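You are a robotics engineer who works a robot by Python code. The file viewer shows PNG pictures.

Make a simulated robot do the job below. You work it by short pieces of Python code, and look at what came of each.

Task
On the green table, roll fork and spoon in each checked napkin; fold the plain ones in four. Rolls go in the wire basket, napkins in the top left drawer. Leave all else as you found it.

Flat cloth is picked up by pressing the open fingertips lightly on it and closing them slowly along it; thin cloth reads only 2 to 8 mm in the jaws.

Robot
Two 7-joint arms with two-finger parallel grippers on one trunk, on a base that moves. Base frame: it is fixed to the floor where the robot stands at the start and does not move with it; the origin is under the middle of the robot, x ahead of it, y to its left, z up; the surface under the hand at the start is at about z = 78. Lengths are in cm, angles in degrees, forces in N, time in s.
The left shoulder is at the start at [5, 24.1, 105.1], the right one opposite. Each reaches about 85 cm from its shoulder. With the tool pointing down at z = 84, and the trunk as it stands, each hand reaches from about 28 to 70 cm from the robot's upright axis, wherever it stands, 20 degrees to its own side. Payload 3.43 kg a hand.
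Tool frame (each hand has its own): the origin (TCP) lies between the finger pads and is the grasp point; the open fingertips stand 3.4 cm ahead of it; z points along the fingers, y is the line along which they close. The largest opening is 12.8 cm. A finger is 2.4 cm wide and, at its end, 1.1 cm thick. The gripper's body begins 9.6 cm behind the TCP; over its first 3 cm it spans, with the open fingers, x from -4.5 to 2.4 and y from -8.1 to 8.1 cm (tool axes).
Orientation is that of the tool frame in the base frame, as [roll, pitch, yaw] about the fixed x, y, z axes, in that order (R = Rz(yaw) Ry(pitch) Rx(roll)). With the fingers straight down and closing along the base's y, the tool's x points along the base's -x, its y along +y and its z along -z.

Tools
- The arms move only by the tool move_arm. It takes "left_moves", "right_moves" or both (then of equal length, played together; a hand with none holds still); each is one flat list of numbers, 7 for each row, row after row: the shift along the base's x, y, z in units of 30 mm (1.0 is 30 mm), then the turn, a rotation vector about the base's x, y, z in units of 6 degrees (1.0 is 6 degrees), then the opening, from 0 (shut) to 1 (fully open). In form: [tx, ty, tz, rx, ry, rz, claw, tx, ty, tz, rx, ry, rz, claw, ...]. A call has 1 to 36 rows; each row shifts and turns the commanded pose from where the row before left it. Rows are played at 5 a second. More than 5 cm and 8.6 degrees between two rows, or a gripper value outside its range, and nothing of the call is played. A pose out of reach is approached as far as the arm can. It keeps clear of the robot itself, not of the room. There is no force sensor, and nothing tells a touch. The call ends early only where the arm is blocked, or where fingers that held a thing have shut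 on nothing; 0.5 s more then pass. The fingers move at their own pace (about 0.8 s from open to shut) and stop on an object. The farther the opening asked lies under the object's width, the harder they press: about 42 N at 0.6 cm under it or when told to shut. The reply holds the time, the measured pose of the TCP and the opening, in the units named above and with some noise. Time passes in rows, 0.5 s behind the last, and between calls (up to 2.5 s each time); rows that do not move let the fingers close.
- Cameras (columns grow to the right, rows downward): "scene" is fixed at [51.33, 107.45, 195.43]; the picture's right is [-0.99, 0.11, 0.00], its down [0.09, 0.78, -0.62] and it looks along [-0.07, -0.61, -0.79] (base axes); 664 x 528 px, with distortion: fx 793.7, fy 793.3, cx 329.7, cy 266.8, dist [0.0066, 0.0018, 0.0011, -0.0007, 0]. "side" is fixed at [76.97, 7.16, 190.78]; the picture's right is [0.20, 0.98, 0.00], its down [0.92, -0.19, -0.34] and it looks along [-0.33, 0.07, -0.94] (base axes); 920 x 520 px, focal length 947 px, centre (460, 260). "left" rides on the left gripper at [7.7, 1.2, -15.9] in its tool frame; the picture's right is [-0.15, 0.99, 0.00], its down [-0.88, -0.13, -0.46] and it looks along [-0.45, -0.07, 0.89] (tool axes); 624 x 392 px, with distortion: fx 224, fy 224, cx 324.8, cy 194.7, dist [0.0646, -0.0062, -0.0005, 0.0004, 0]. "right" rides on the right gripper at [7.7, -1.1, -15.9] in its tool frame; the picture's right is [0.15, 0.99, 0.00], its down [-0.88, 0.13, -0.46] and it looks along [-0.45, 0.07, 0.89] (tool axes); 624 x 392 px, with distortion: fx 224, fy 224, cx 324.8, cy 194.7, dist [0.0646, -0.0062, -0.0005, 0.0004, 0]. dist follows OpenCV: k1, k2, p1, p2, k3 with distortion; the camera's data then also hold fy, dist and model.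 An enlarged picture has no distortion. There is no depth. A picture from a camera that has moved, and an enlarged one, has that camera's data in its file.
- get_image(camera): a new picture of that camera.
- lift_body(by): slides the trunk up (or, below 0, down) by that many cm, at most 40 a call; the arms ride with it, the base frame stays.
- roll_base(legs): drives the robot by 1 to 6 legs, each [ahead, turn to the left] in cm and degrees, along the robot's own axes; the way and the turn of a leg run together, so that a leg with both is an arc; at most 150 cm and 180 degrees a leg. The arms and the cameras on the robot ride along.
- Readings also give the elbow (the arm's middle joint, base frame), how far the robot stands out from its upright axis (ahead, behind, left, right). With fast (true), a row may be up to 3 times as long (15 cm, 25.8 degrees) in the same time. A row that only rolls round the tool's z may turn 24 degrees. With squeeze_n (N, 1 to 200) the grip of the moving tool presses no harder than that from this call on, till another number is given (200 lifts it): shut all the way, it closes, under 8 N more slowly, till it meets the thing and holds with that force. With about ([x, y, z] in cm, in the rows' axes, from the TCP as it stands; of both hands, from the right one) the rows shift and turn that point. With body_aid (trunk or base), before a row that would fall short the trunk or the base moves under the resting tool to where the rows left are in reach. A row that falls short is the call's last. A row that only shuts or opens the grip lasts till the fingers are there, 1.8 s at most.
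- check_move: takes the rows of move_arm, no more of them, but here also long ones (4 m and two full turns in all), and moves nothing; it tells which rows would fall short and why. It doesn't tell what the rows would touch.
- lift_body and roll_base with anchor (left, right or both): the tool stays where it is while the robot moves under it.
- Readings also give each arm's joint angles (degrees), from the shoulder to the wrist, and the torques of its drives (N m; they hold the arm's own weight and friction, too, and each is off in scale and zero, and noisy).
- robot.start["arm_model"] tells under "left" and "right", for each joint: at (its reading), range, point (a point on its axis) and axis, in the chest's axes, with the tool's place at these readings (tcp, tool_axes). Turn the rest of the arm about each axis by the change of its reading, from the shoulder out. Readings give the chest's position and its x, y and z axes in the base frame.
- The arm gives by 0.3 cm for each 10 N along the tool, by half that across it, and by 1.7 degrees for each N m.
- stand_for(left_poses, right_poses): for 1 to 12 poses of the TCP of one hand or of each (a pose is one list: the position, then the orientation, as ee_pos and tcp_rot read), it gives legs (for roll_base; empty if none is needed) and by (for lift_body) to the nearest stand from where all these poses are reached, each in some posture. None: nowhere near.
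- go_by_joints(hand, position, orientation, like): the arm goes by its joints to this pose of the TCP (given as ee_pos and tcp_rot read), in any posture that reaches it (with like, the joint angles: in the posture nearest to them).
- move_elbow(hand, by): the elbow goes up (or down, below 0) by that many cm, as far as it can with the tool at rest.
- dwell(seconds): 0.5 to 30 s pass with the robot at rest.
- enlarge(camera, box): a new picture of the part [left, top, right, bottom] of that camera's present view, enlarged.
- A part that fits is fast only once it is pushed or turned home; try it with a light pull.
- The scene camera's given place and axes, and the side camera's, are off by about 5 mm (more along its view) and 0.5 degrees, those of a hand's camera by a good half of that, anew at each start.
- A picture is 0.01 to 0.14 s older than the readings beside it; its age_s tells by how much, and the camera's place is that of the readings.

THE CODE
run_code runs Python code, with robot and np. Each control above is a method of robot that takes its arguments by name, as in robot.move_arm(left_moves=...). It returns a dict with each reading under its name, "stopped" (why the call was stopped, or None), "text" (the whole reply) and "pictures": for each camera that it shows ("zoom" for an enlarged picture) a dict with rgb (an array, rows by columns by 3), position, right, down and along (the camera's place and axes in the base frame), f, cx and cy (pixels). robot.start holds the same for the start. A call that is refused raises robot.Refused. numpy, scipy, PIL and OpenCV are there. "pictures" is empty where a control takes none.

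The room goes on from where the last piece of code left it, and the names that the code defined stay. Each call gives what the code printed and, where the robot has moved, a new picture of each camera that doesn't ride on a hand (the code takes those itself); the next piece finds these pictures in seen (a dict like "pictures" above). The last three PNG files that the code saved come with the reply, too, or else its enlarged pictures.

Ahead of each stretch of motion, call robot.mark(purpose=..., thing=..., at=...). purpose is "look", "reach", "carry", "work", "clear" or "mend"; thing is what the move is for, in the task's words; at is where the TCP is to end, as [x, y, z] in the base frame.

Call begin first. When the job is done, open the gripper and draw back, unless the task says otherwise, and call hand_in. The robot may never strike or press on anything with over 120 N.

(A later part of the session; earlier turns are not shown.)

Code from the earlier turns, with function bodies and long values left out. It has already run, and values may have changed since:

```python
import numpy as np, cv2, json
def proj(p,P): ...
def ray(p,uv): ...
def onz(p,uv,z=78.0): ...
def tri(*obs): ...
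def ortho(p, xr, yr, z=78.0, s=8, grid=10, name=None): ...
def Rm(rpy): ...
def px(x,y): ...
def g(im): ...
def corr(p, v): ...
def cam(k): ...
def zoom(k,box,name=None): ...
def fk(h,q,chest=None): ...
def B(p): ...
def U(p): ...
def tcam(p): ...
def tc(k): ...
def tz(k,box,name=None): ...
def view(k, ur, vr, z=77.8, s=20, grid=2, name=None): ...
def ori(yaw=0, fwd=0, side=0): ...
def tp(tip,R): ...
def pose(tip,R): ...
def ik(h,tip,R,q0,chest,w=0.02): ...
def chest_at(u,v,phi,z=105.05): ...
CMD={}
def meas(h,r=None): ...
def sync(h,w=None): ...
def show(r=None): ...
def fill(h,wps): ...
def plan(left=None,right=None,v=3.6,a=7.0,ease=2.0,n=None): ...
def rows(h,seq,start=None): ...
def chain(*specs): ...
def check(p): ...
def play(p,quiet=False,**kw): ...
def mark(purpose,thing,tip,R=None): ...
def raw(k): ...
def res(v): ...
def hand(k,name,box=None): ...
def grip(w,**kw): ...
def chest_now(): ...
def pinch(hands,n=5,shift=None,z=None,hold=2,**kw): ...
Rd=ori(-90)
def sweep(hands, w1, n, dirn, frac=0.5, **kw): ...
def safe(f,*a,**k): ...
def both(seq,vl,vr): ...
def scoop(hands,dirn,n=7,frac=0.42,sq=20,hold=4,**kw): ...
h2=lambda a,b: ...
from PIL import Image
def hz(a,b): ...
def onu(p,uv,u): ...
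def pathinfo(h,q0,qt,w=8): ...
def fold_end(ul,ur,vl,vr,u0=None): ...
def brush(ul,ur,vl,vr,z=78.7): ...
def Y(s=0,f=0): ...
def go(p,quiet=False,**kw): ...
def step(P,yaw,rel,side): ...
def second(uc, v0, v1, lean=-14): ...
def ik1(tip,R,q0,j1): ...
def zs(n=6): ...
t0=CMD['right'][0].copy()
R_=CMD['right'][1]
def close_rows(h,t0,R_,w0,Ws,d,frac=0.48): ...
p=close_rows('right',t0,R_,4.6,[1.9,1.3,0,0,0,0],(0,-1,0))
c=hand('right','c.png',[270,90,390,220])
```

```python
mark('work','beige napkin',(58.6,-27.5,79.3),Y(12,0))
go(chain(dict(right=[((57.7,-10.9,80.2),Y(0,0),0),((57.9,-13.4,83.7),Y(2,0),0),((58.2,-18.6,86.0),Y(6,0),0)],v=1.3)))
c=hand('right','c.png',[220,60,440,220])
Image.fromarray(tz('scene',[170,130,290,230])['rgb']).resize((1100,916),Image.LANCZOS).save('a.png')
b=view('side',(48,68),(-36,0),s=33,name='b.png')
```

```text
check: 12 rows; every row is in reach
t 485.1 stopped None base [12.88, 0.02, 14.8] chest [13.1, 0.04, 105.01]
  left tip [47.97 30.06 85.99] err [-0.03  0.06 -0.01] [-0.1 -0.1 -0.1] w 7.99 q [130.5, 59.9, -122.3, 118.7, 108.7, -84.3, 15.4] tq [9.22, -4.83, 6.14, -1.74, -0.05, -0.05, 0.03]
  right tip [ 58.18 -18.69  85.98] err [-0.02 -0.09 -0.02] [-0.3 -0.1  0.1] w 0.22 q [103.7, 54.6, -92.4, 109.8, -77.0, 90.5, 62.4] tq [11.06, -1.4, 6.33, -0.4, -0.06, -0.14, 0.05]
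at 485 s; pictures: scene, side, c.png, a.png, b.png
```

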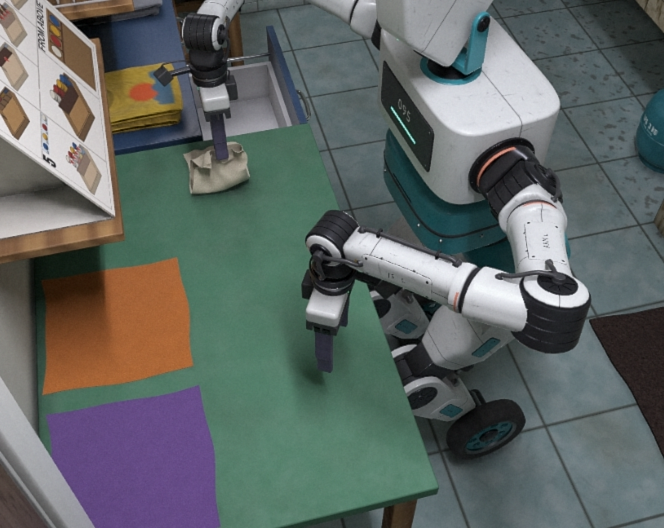

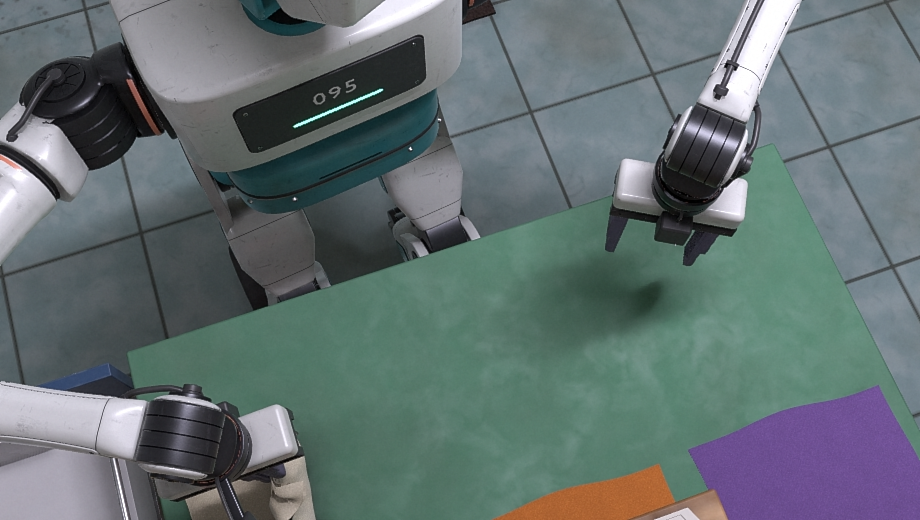

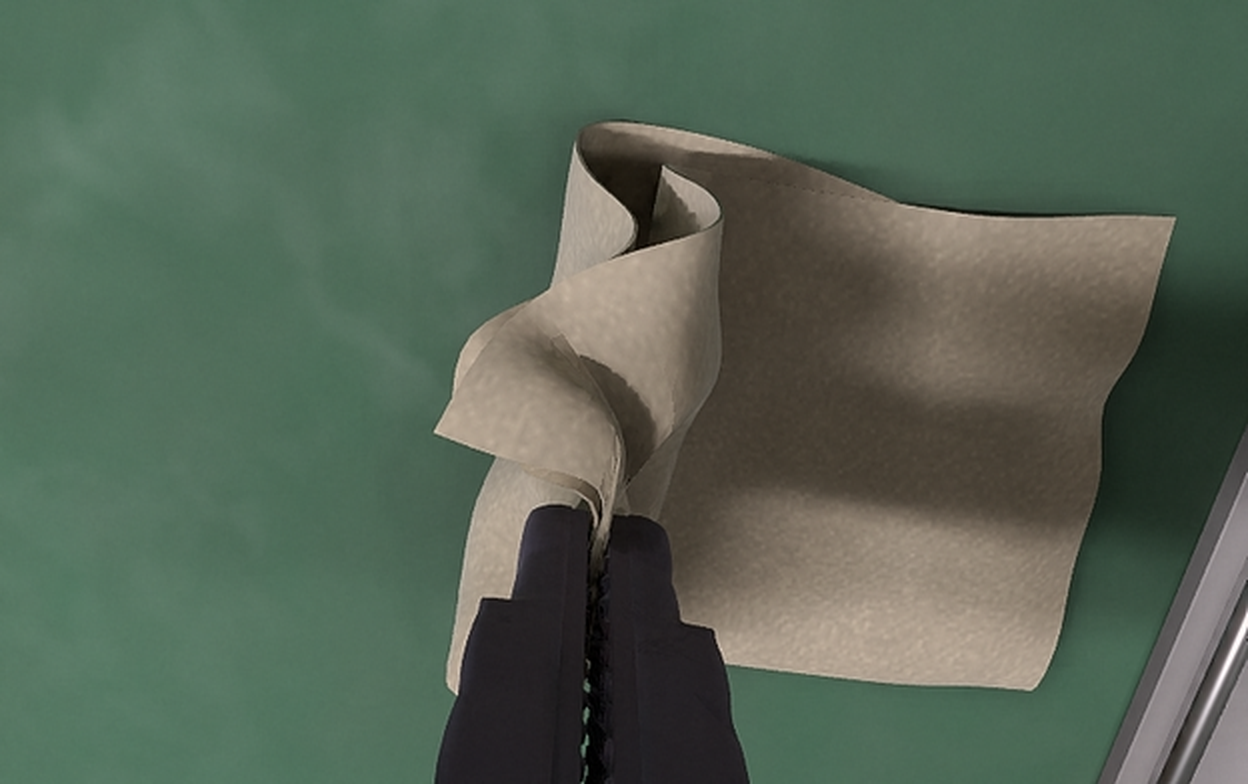

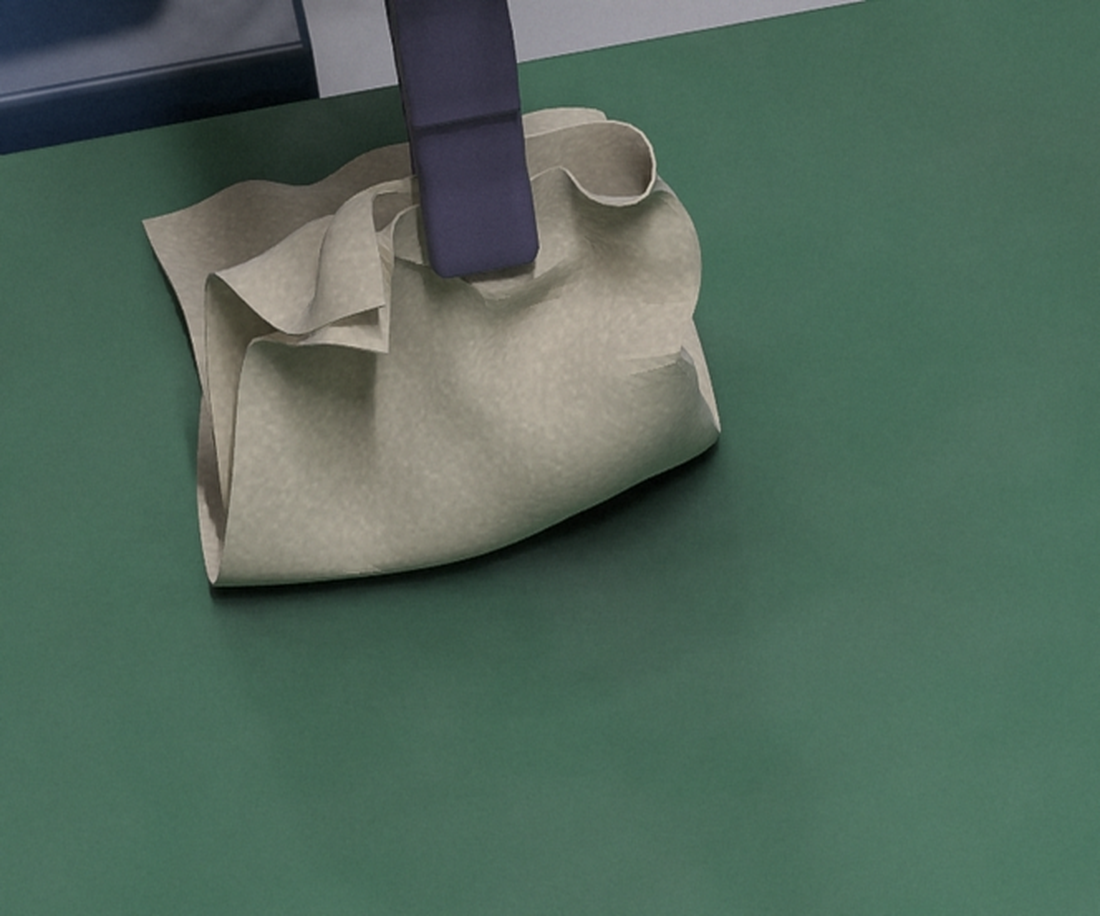

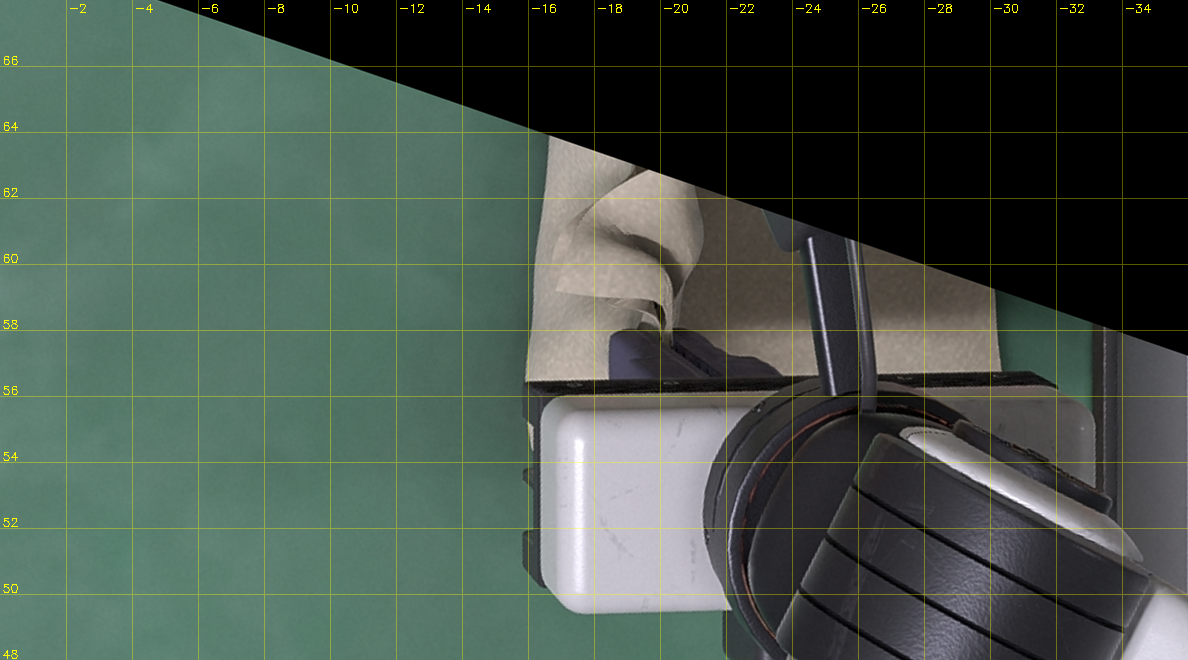

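```python
ve=-27.7; uu=58.5
go(chain(dict(right=[((uu,-24.2,84.0),Y(10,0),0),((uu,ve+0.7,81.0),Y(13,0),0),((uu,ve,79.3),Y(12,0),0)],v=1.1)),quiet=True)
c=hand('right','c.png',[220,60,440,220])
Image.fromarray(tz('scene',[170,120,290,220])['rgb']).resize((1100,916),Image.LANCZOS).save('a.png')
b=view('right',(48,68),(-36,-12),s=40,name='b.png'); show()
```

```text
check: 14 rows; every row is in reach
t 488.5 stopped None base [12.88, 0.01, 14.8] chest [13.09, 0.04, 105.01]
  left tip [47.97 30.06 85.99] err [-0.03  0.06 -0.01] [-0.1 -0.1 -0.1] w 7.99 q [130.5, 59.8, -122.3, 118.7, 108.7, -84.3, 15.4] tq [9.23, -4.66, 6.36, -1.88, -0.04, -0.05, -0.01]
  right tip [ 58.42 -27.77  79.3 ] err [-0.08 -0.07  0.  ] [-0.1  0.2  0.1] w 0.22 q [94.2, 72.3, -93.6, 109.1, -79.8, 81.9, 42.8] tq [8.77, -0.46, 6.55, 0.46, 0.08, -0.28, -0.05]
at 488 s; pictures: scene, side, c.png, a.png, b.png
```

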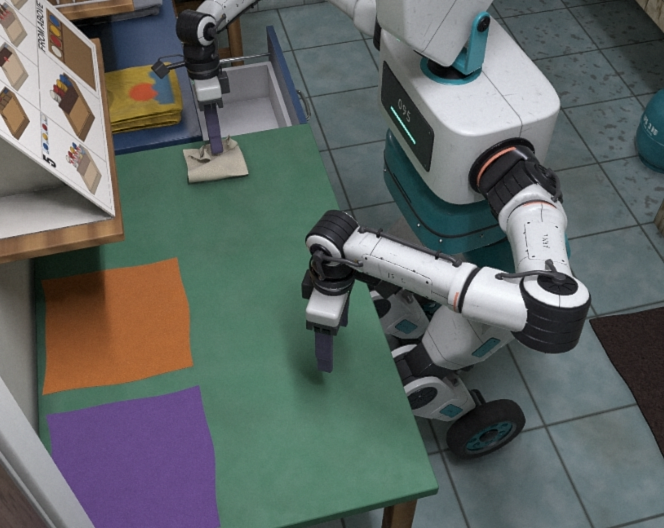

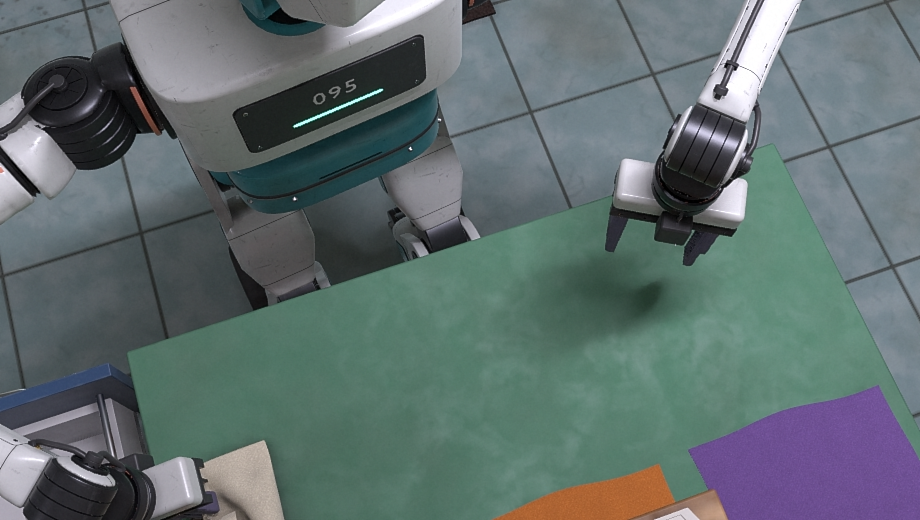

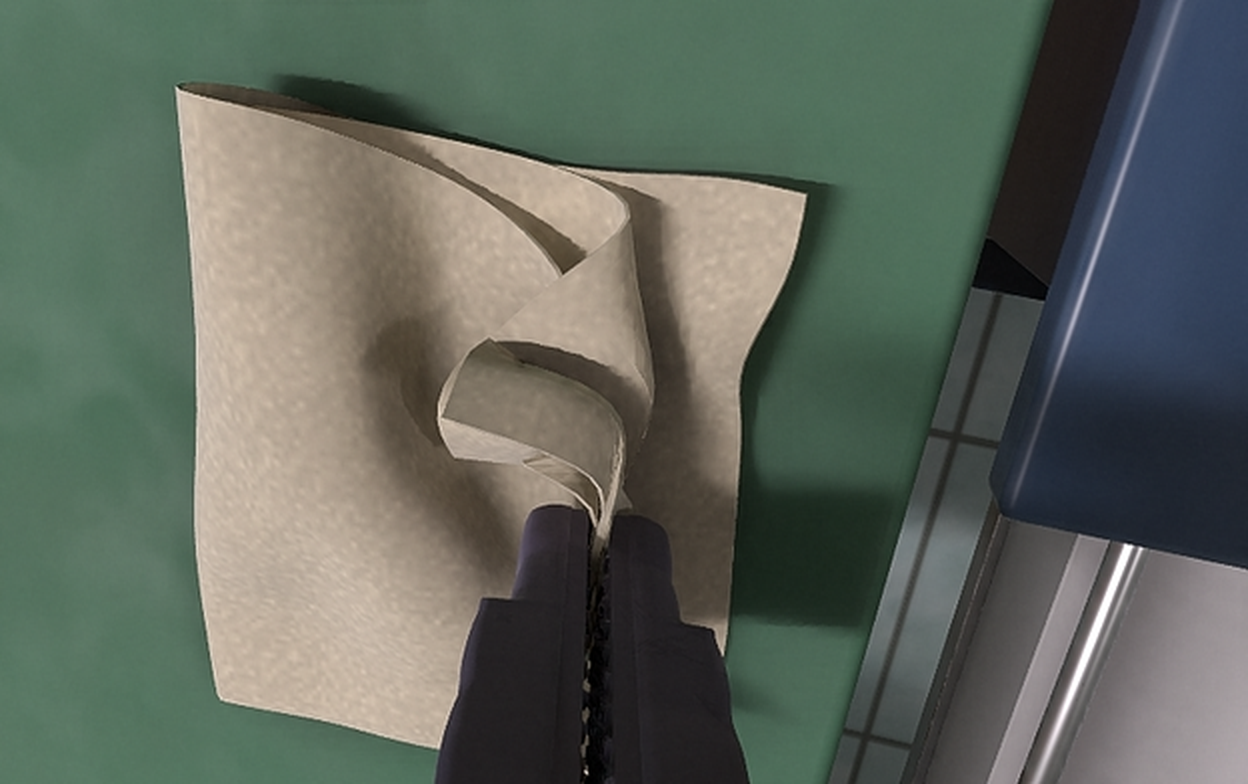

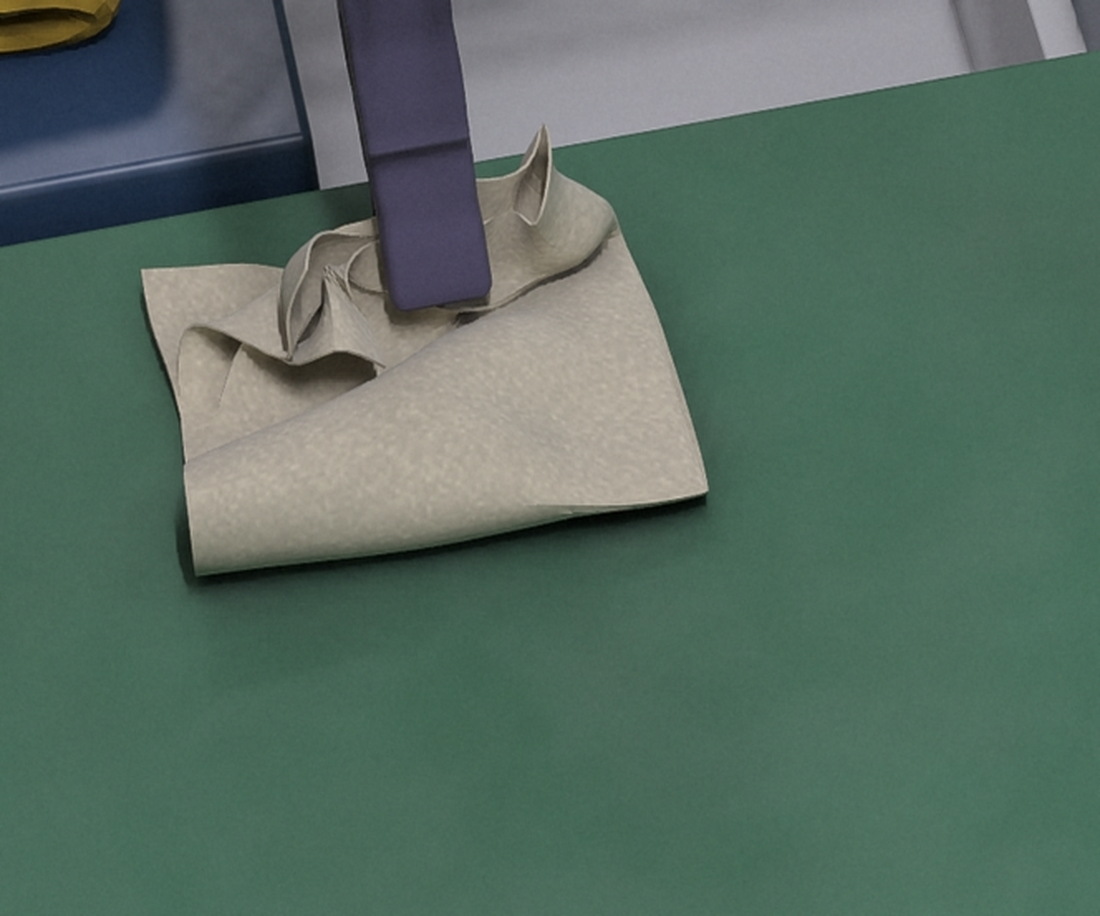

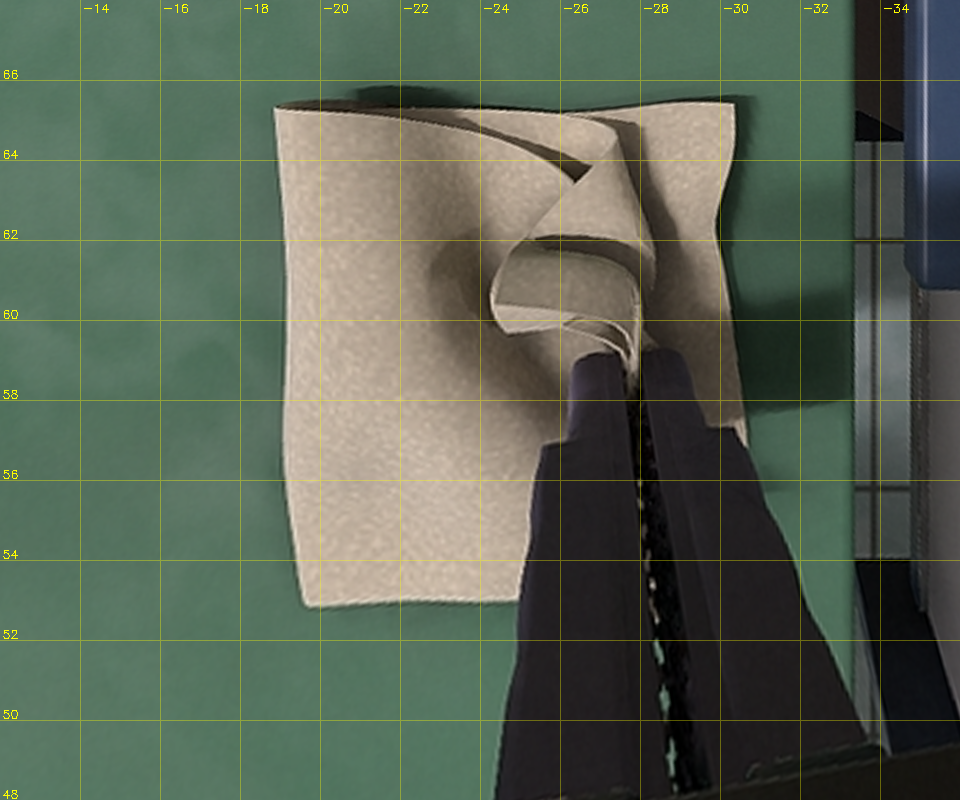

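```python
p=chain(dict(right=[((58.5,-27.4,79.3),Y(8,0),0)],n=2),
        dict(right=[((58.5,-27.4,79.25),Y(6,0),2.6)],n=1),
        dict(right=[((58.6,-28.0,79.15),Y(4,0),2.6)],n=3),
        dict(right=[((59.2,-30.4,79.05),Y(1,0),2.6),((60,-32.8,79.0),Y(0,0),2.6)],n=6),
        dict(right=[((60,-32.8,81.8),Y(0,0),2.6)],n=2))
mark('work','beige napkin',(60,-32.8,81.8),Y(0,0))
go(p)
c=hand('right','c.png',[160,60,400,220])
Image.fromarray(tz('scene',[170,120,290,220])['rgb']).resize((1100,916),Image.LANCZOS).save('a.png')
b=view('right',(48,68),(-36,-12),s=40,name='b.png')
```

```text
check: 14 rows; every row is in reach
t 491.7 stopped None base [12.88, 0.01, 14.8] chest [13.1, 0.04, 105.02]
  left tip [47.97 30.06 85.98] err [-0.03  0.06 -0.02] [-0.1 -0.1 -0.1] w 7.99 q [130.5, 59.8, -122.3, 118.7, 108.7, -84.3, 15.4] tq [9.45, -4.67, 6.09, -2.1, -0.03, -0.07, -0.04]
  right tip [ 59.95 -32.88  81.74] err [-0.05 -0.08 -0.06] [ 0.  0. -0.] w 2.63 q [99.8, 69.4, -95.1, 105.6, -85.6, 93.0, 42.9] tq [10.23, -1.54, 6.76, 0.2, 0.0, 0.09, 0.04]
at 492 s; pictures: scene, side, c.png, a.png, b.png
```

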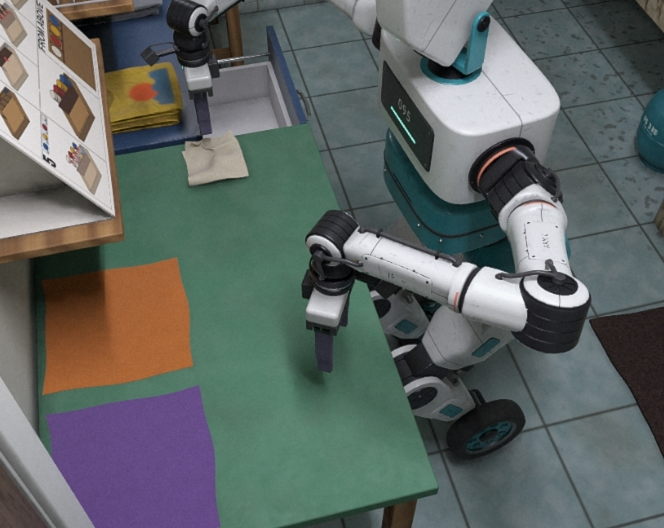

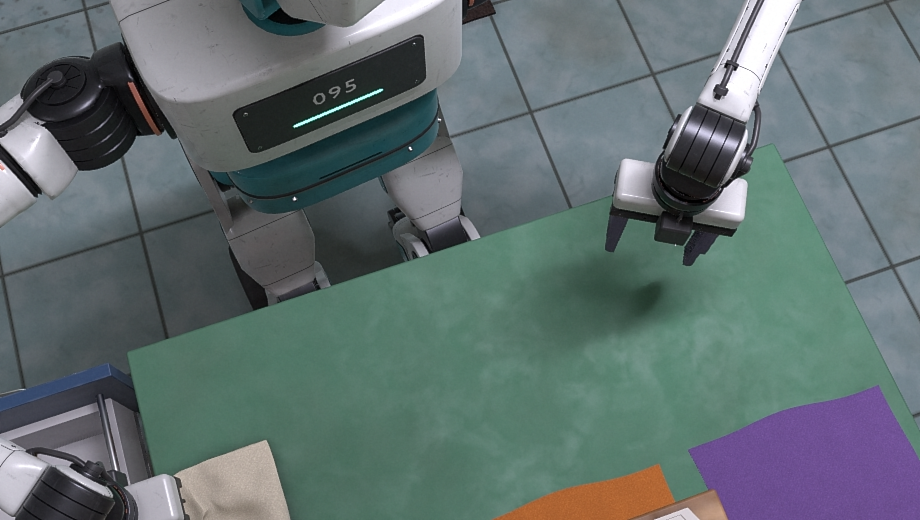

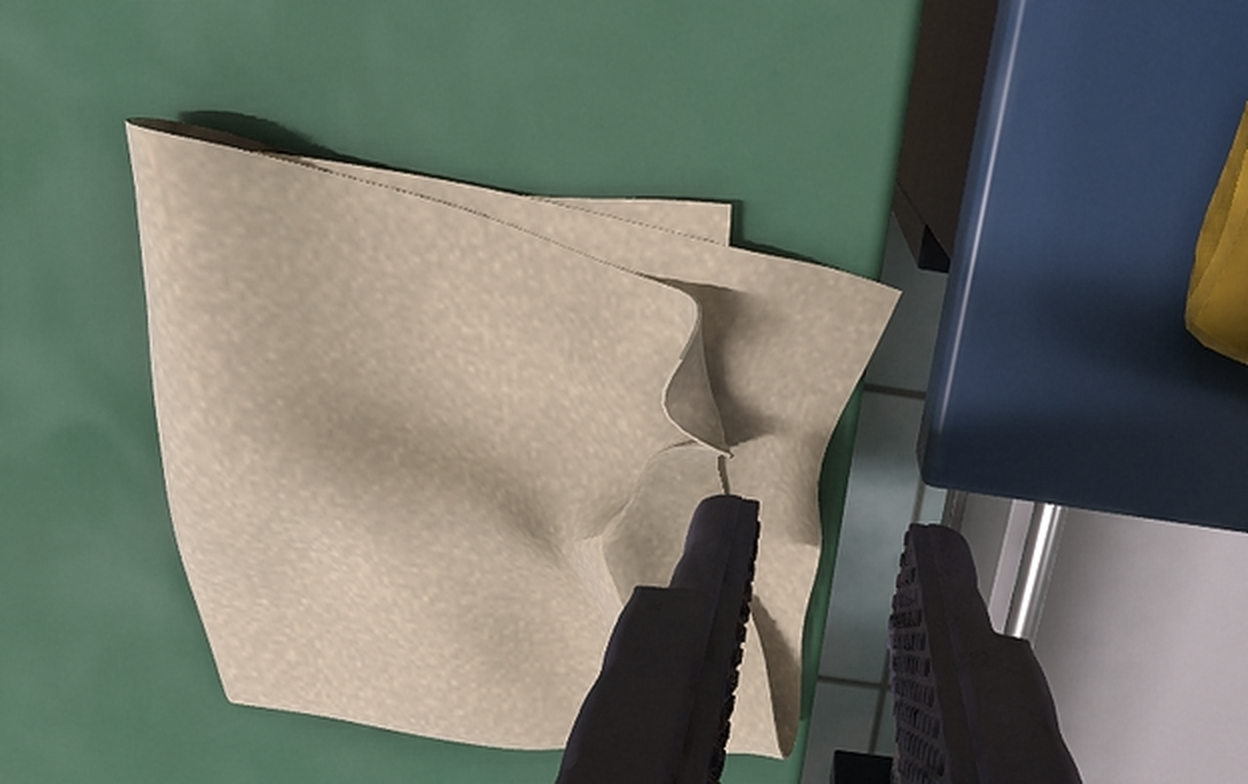

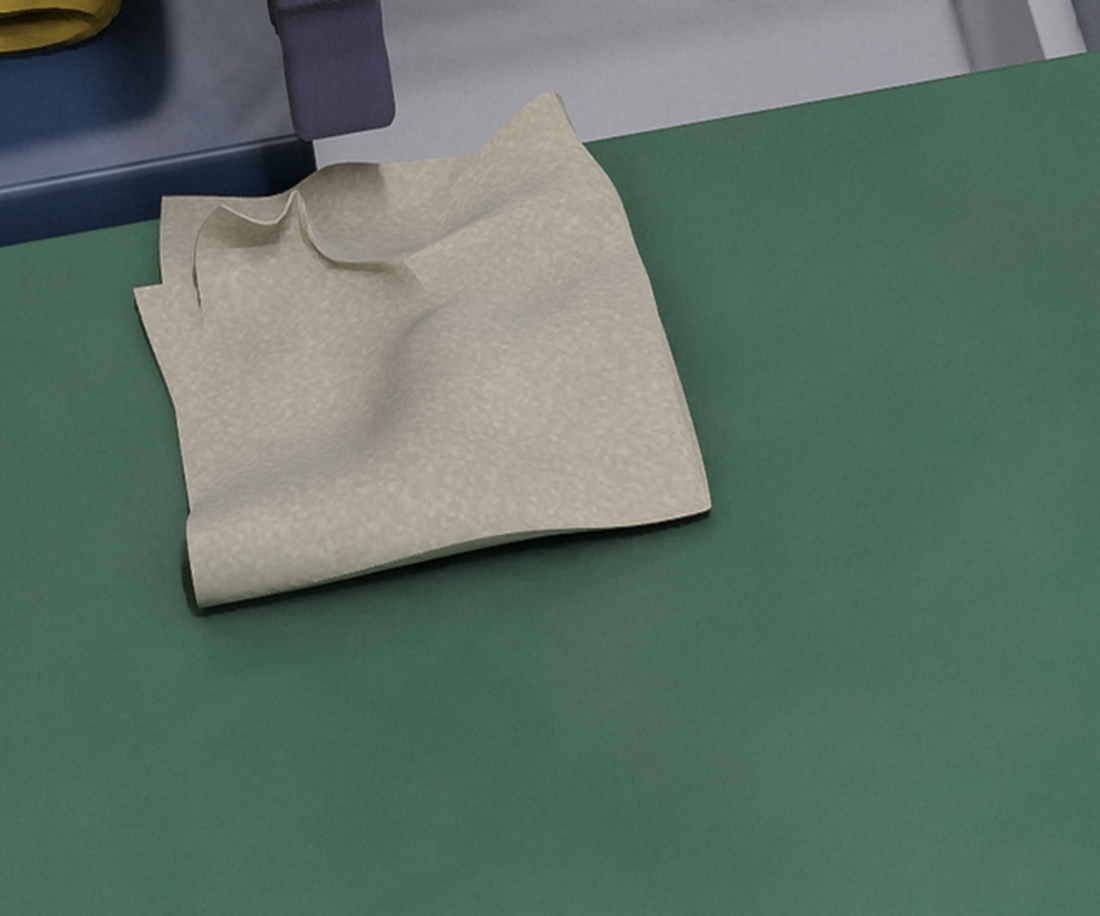

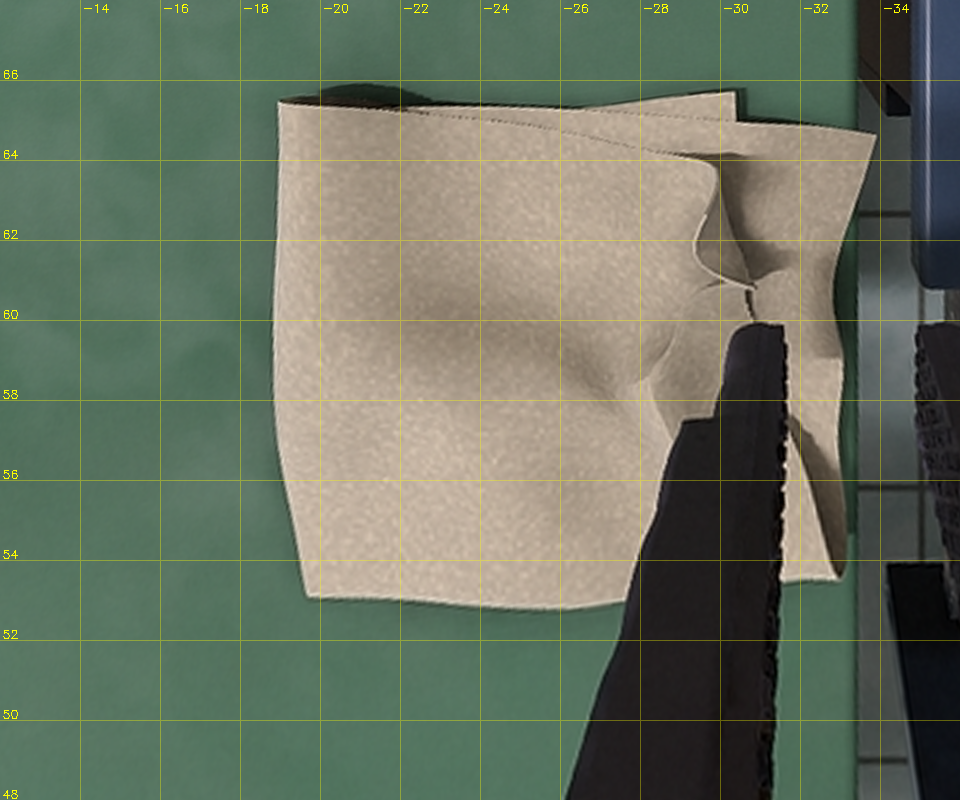

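```python
mark('mend','beige napkin',(56.2,-22,78.3),Y(0,0))
p=chain(dict(right=[((58,-28,82),Y(0,0),1.6),((56.3,-24.5,80.4),Y(0,0),1.3),((56.2,-24.3,79.0),Y(0,0),1.3)],v=2.5),
        dict(right=[((56.2,-24.3,78.3),Y(0,0),1.3)],n=2),
        dict(right=[((56.3,-22.1,78.3),Y(0,0),1.3)],n=6))
go(p)
c=hand('right','c.png',[220,60,460,220])
b=view('right',(48,68),(-36,-12),s=40,name='b.png')
a=view('scene',(48,68),(-36,-12),s=40,name='a.png')
```

```text
check: 15 rows; every row is in reach
t 495.1 stopped None base [12.88, 0.01, 14.8] chest [13.1, 0.03, 104.99]
  left tip [47.97 30.05 85.99] err [-0.03  0.05 -0.01] [-0.1 -0.1 -0.1] w 7.99 q [130.5, 59.8, -122.3, 118.6, 108.7, -84.3, 15.4] tq [9.06, -4.38, 6.21, -1.91, -0.03, -0.09, -0.01]
  right tip [ 56.24 -22.19  78.3 ] err [-0.06 -0.09  0.  ] [-0.3 -0.1 -0.1] w 1.33 q [96.5, 58.4, -97.2, 116.4, -87.9, 87.2, 64.6] tq [10.51, -1.35, 6.46, -0.05, 0.05, -0.22, 0.0]
at 495 s; pictures: scene, side, c.png, b.png, a.png
```

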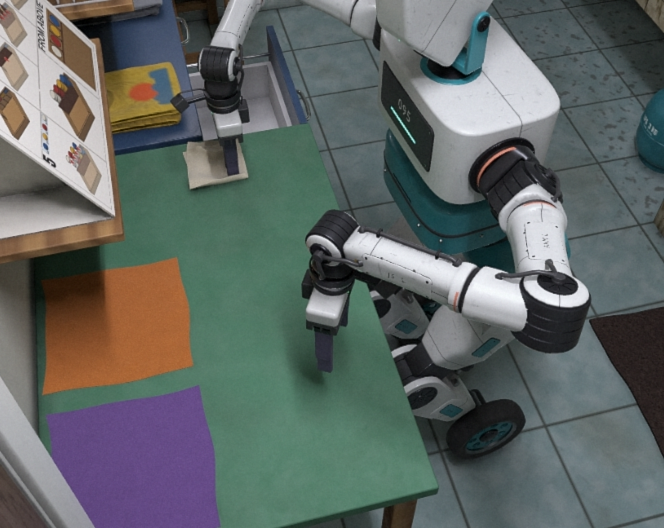

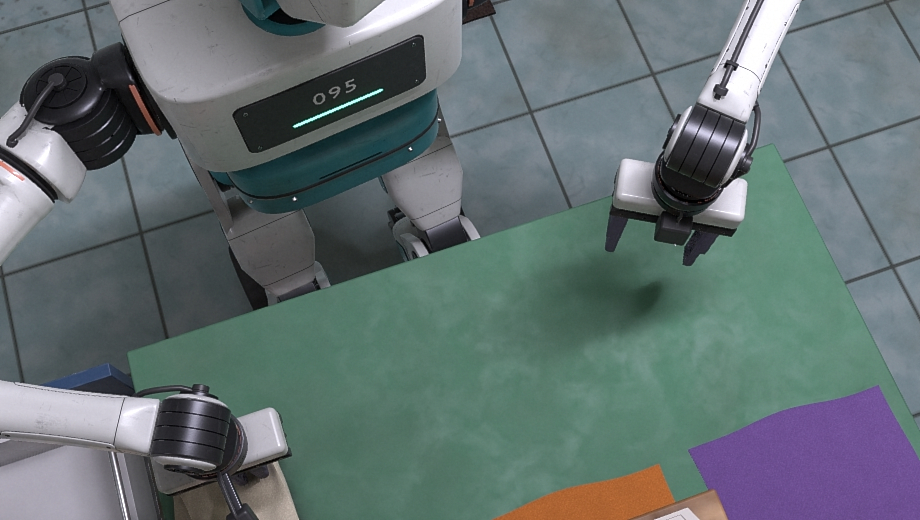

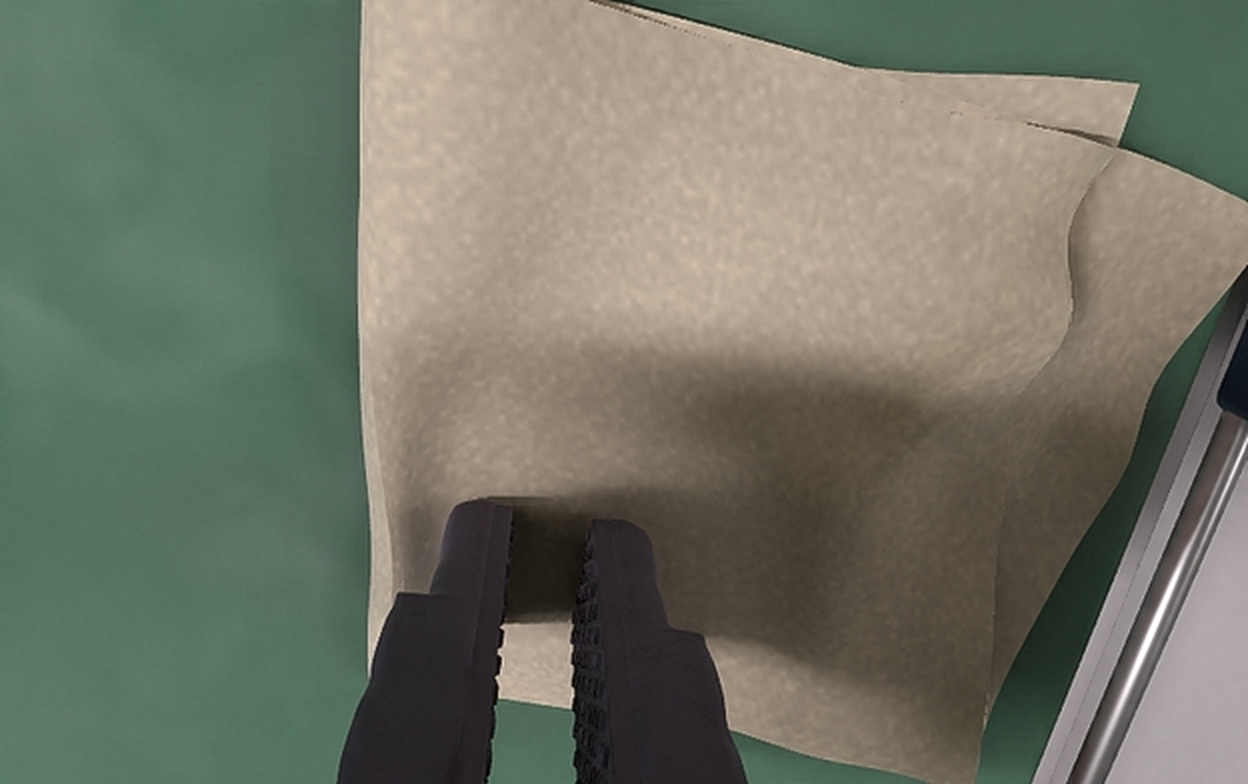

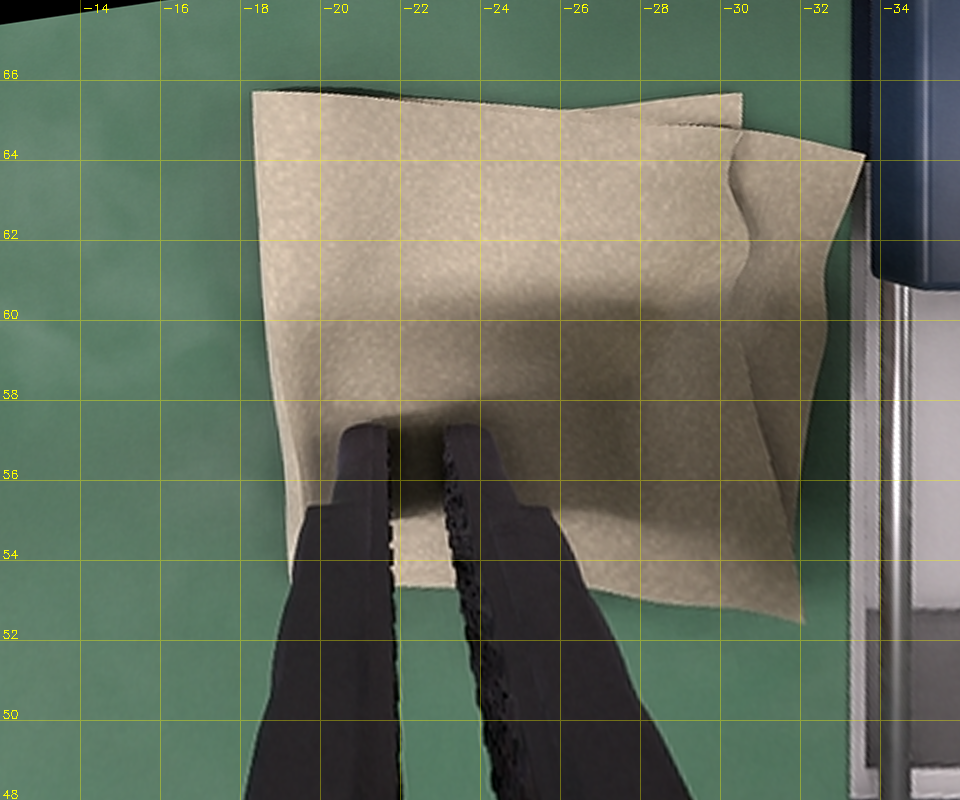

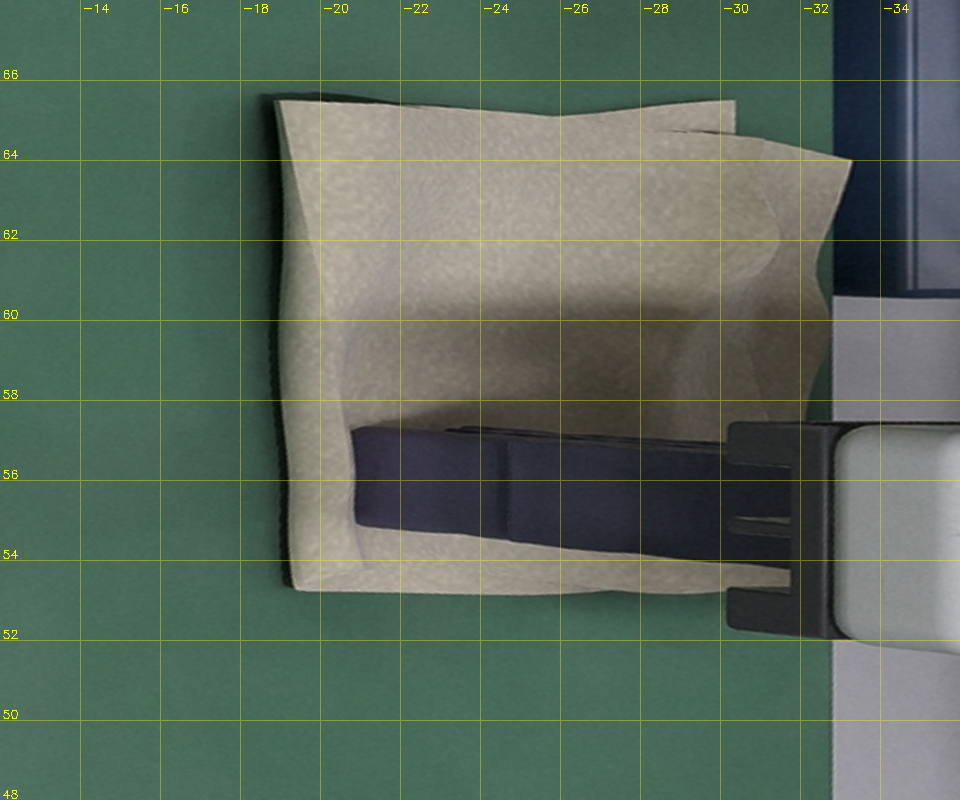

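```python
mark('mend','beige napkin',(61.8,-29.2,78.2),Y(0,0))
p=chain(dict(right=[((56.6,-22.6,79.8),Y(0,0),1.3),((60.8,-26,80.2),Y(0,0),1.3),((61.8,-26.8,79.0),Y(0,0),1.3)],v=2.2),
        dict(right=[((61.8,-26.8,78.2),Y(0,0),1.3)],n=2),
        dict(right=[((61.8,-29.2,78.2),Y(0,0),1.3)],n=6))
go(p)
c=hand('right','c.png',[180,80,420,240])
b=view('right',(48,68),(-36,-12),s=40,name='b.png')
a=view('scene',(48,68),(-36,-12),s=40,name='a.png')
```

```text
check: 14 rows; every row is in reach
t 498.4 stopped None base [12.88, 0.01, 14.8] chest [13.08, 0.05, 104.96]
  left tip [47.96 30.08 85.99] err [-0.04  0.08 -0.01] [-0.1 -0.1 -0.1] w 7.99 q [130.6, 59.8, -122.3, 118.6, 108.7, -84.4, 15.4] tq [9.24, -4.35, 6.1, -1.96, -0.02, -0.06, 0.02]
  right tip [ 61.76 -29.21  78.32] err [-0.04 -0.01  0.12] [-0.  -0.2 -0.1] w 1.33 q [96.8, 62.6, -97.9, 103.0, -87.5, 87.3, 47.0] tq [10.29, -0.06, 5.84, 0.1, -0.31, 0.28, -0.04]
at 498 s; pictures: scene, side, c.png, b.png, a.png
```

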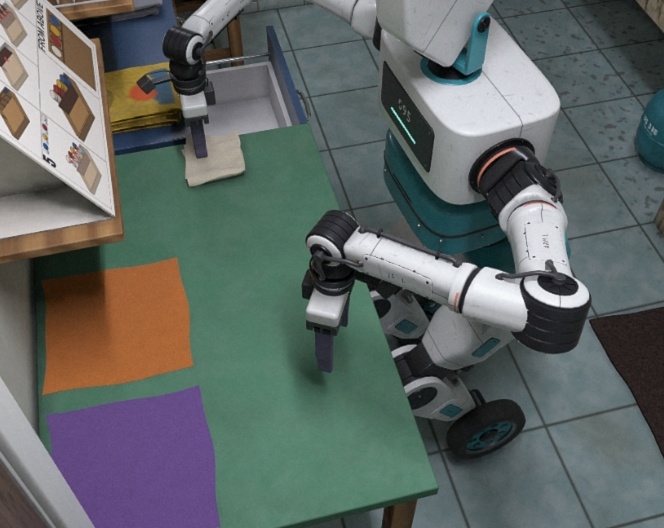

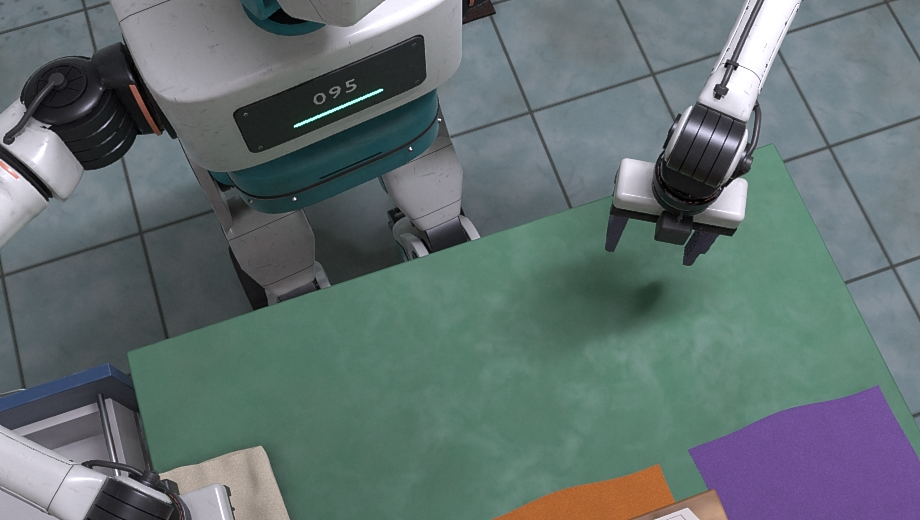

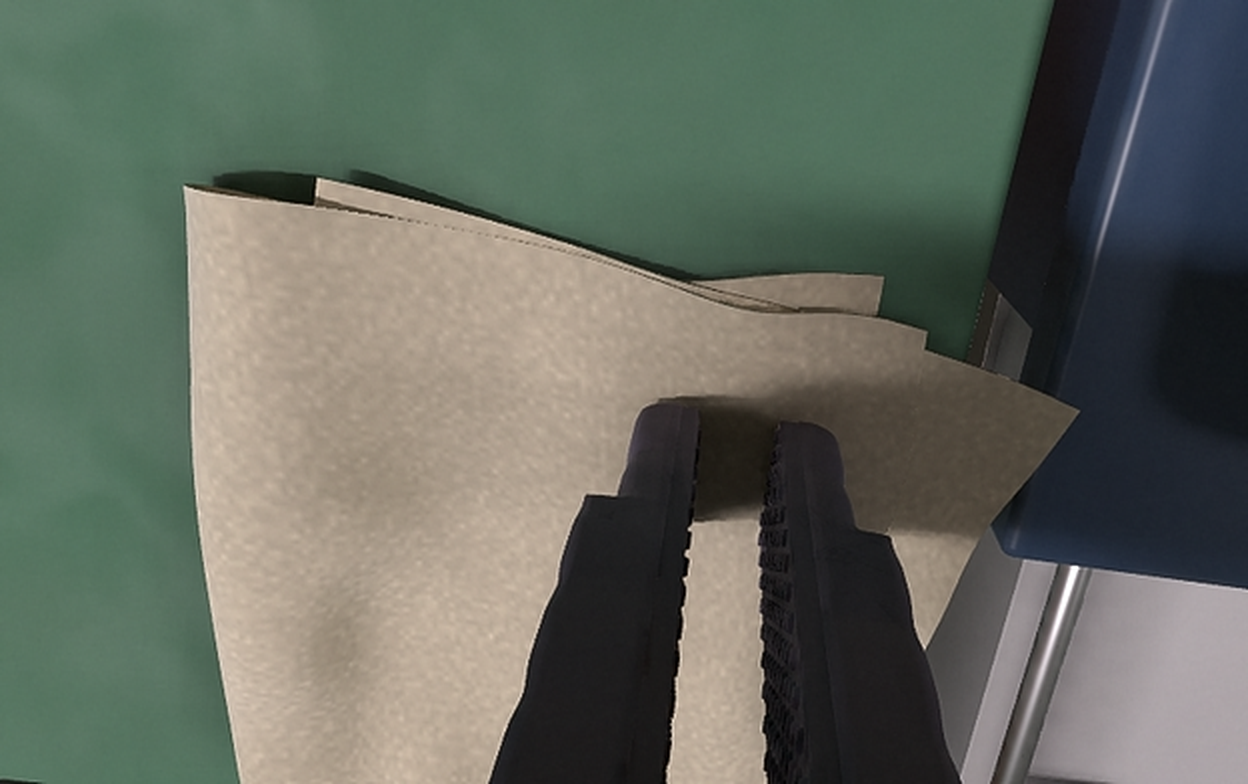

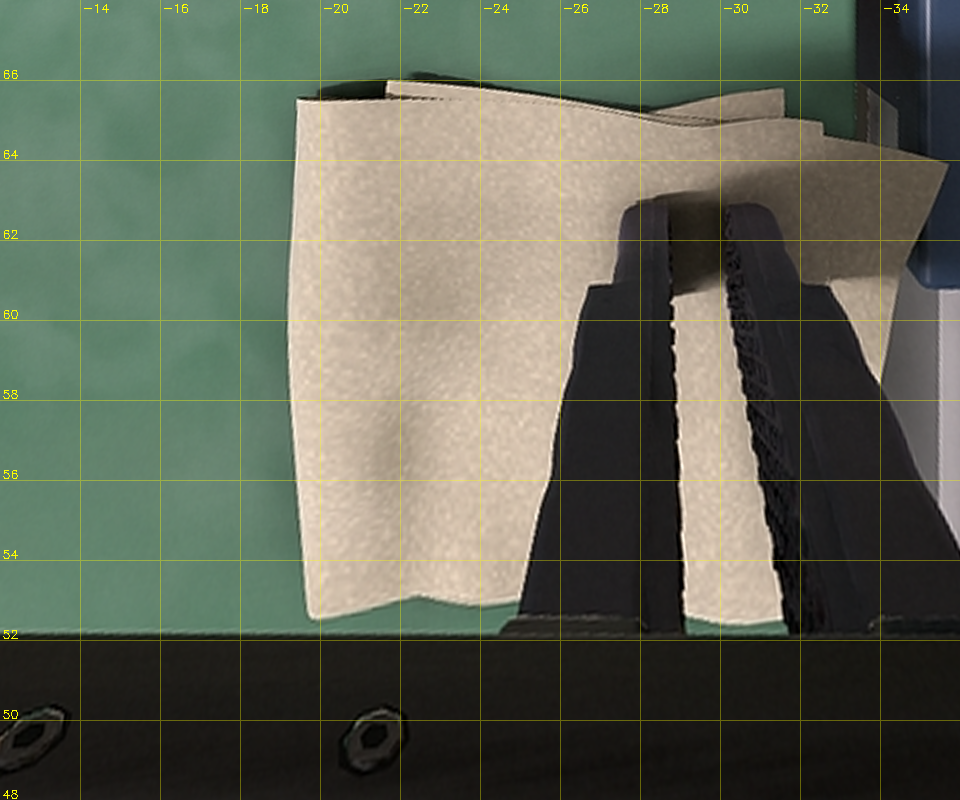

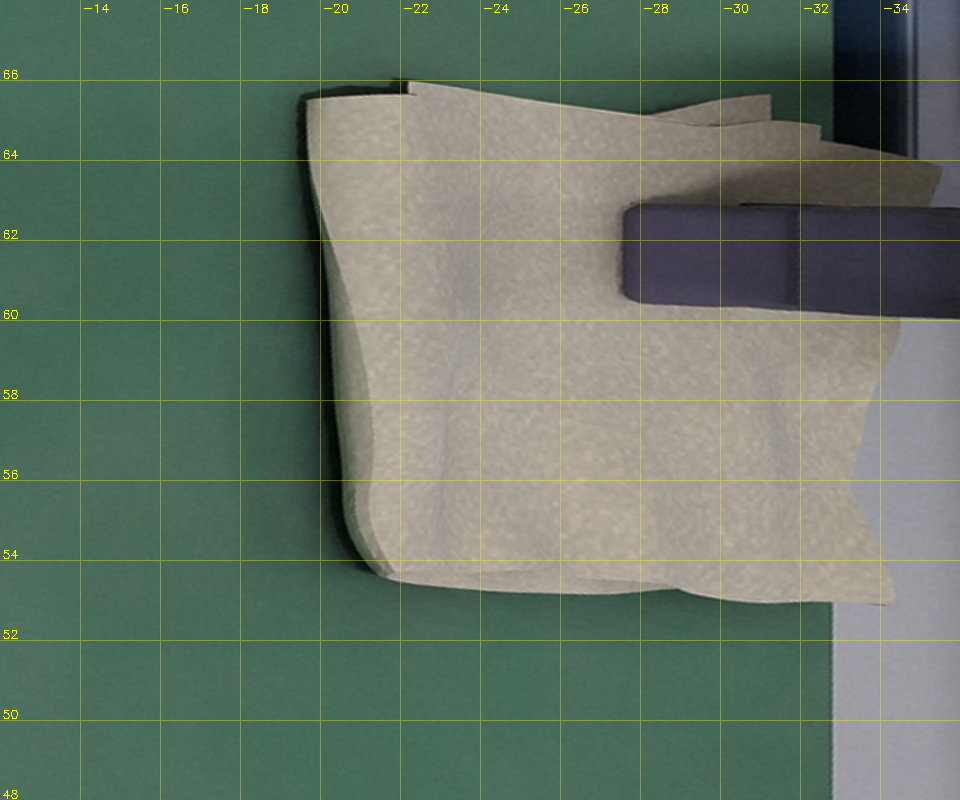

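```python
mark('mend','beige napkin',(61.8,-24.7,78.2),Y(0,0))
go(chain(dict(right=[((61.8,-24.7,78.2),Y(0,0),1.3)],n=10)))
c=hand('right','c.png',[200,80,440,240])
b=view('right',(48,68),(-36,-12),s=40,name='b.png')
a=view('scene',(48,68),(-36,-12),s=40,name='a.png')
```

```text
check: 10 rows; every row is in reach
t 500.7 stopped None base [12.88, 0.01, 14.8] chest [13.08, 0.03, 104.95]
  left tip [47.96 30.07 85.99] err [-0.04  0.07 -0.01] [-0.1 -0.1 -0.1] w 7.99 q [130.6, 59.8, -122.3, 118.6, 108.7, -84.4, 15.4] tq [9.16, -4.14, 5.88, -2.03, -0.04, -0.05, -0.03]
  right tip [ 61.76 -24.82  78.32] err [-0.04 -0.12  0.12] [-0.4 -0.2 -0.1] w 1.33 q [97.2, 56.4, -98.7, 103.5, -87.1, 86.7, 53.6] tq [10.83, -1.58, 6.13, 0.26, 0.3, -0.37, 0.0]
at 501 s; pictures: scene, side, c.png, b.png, a.png
```

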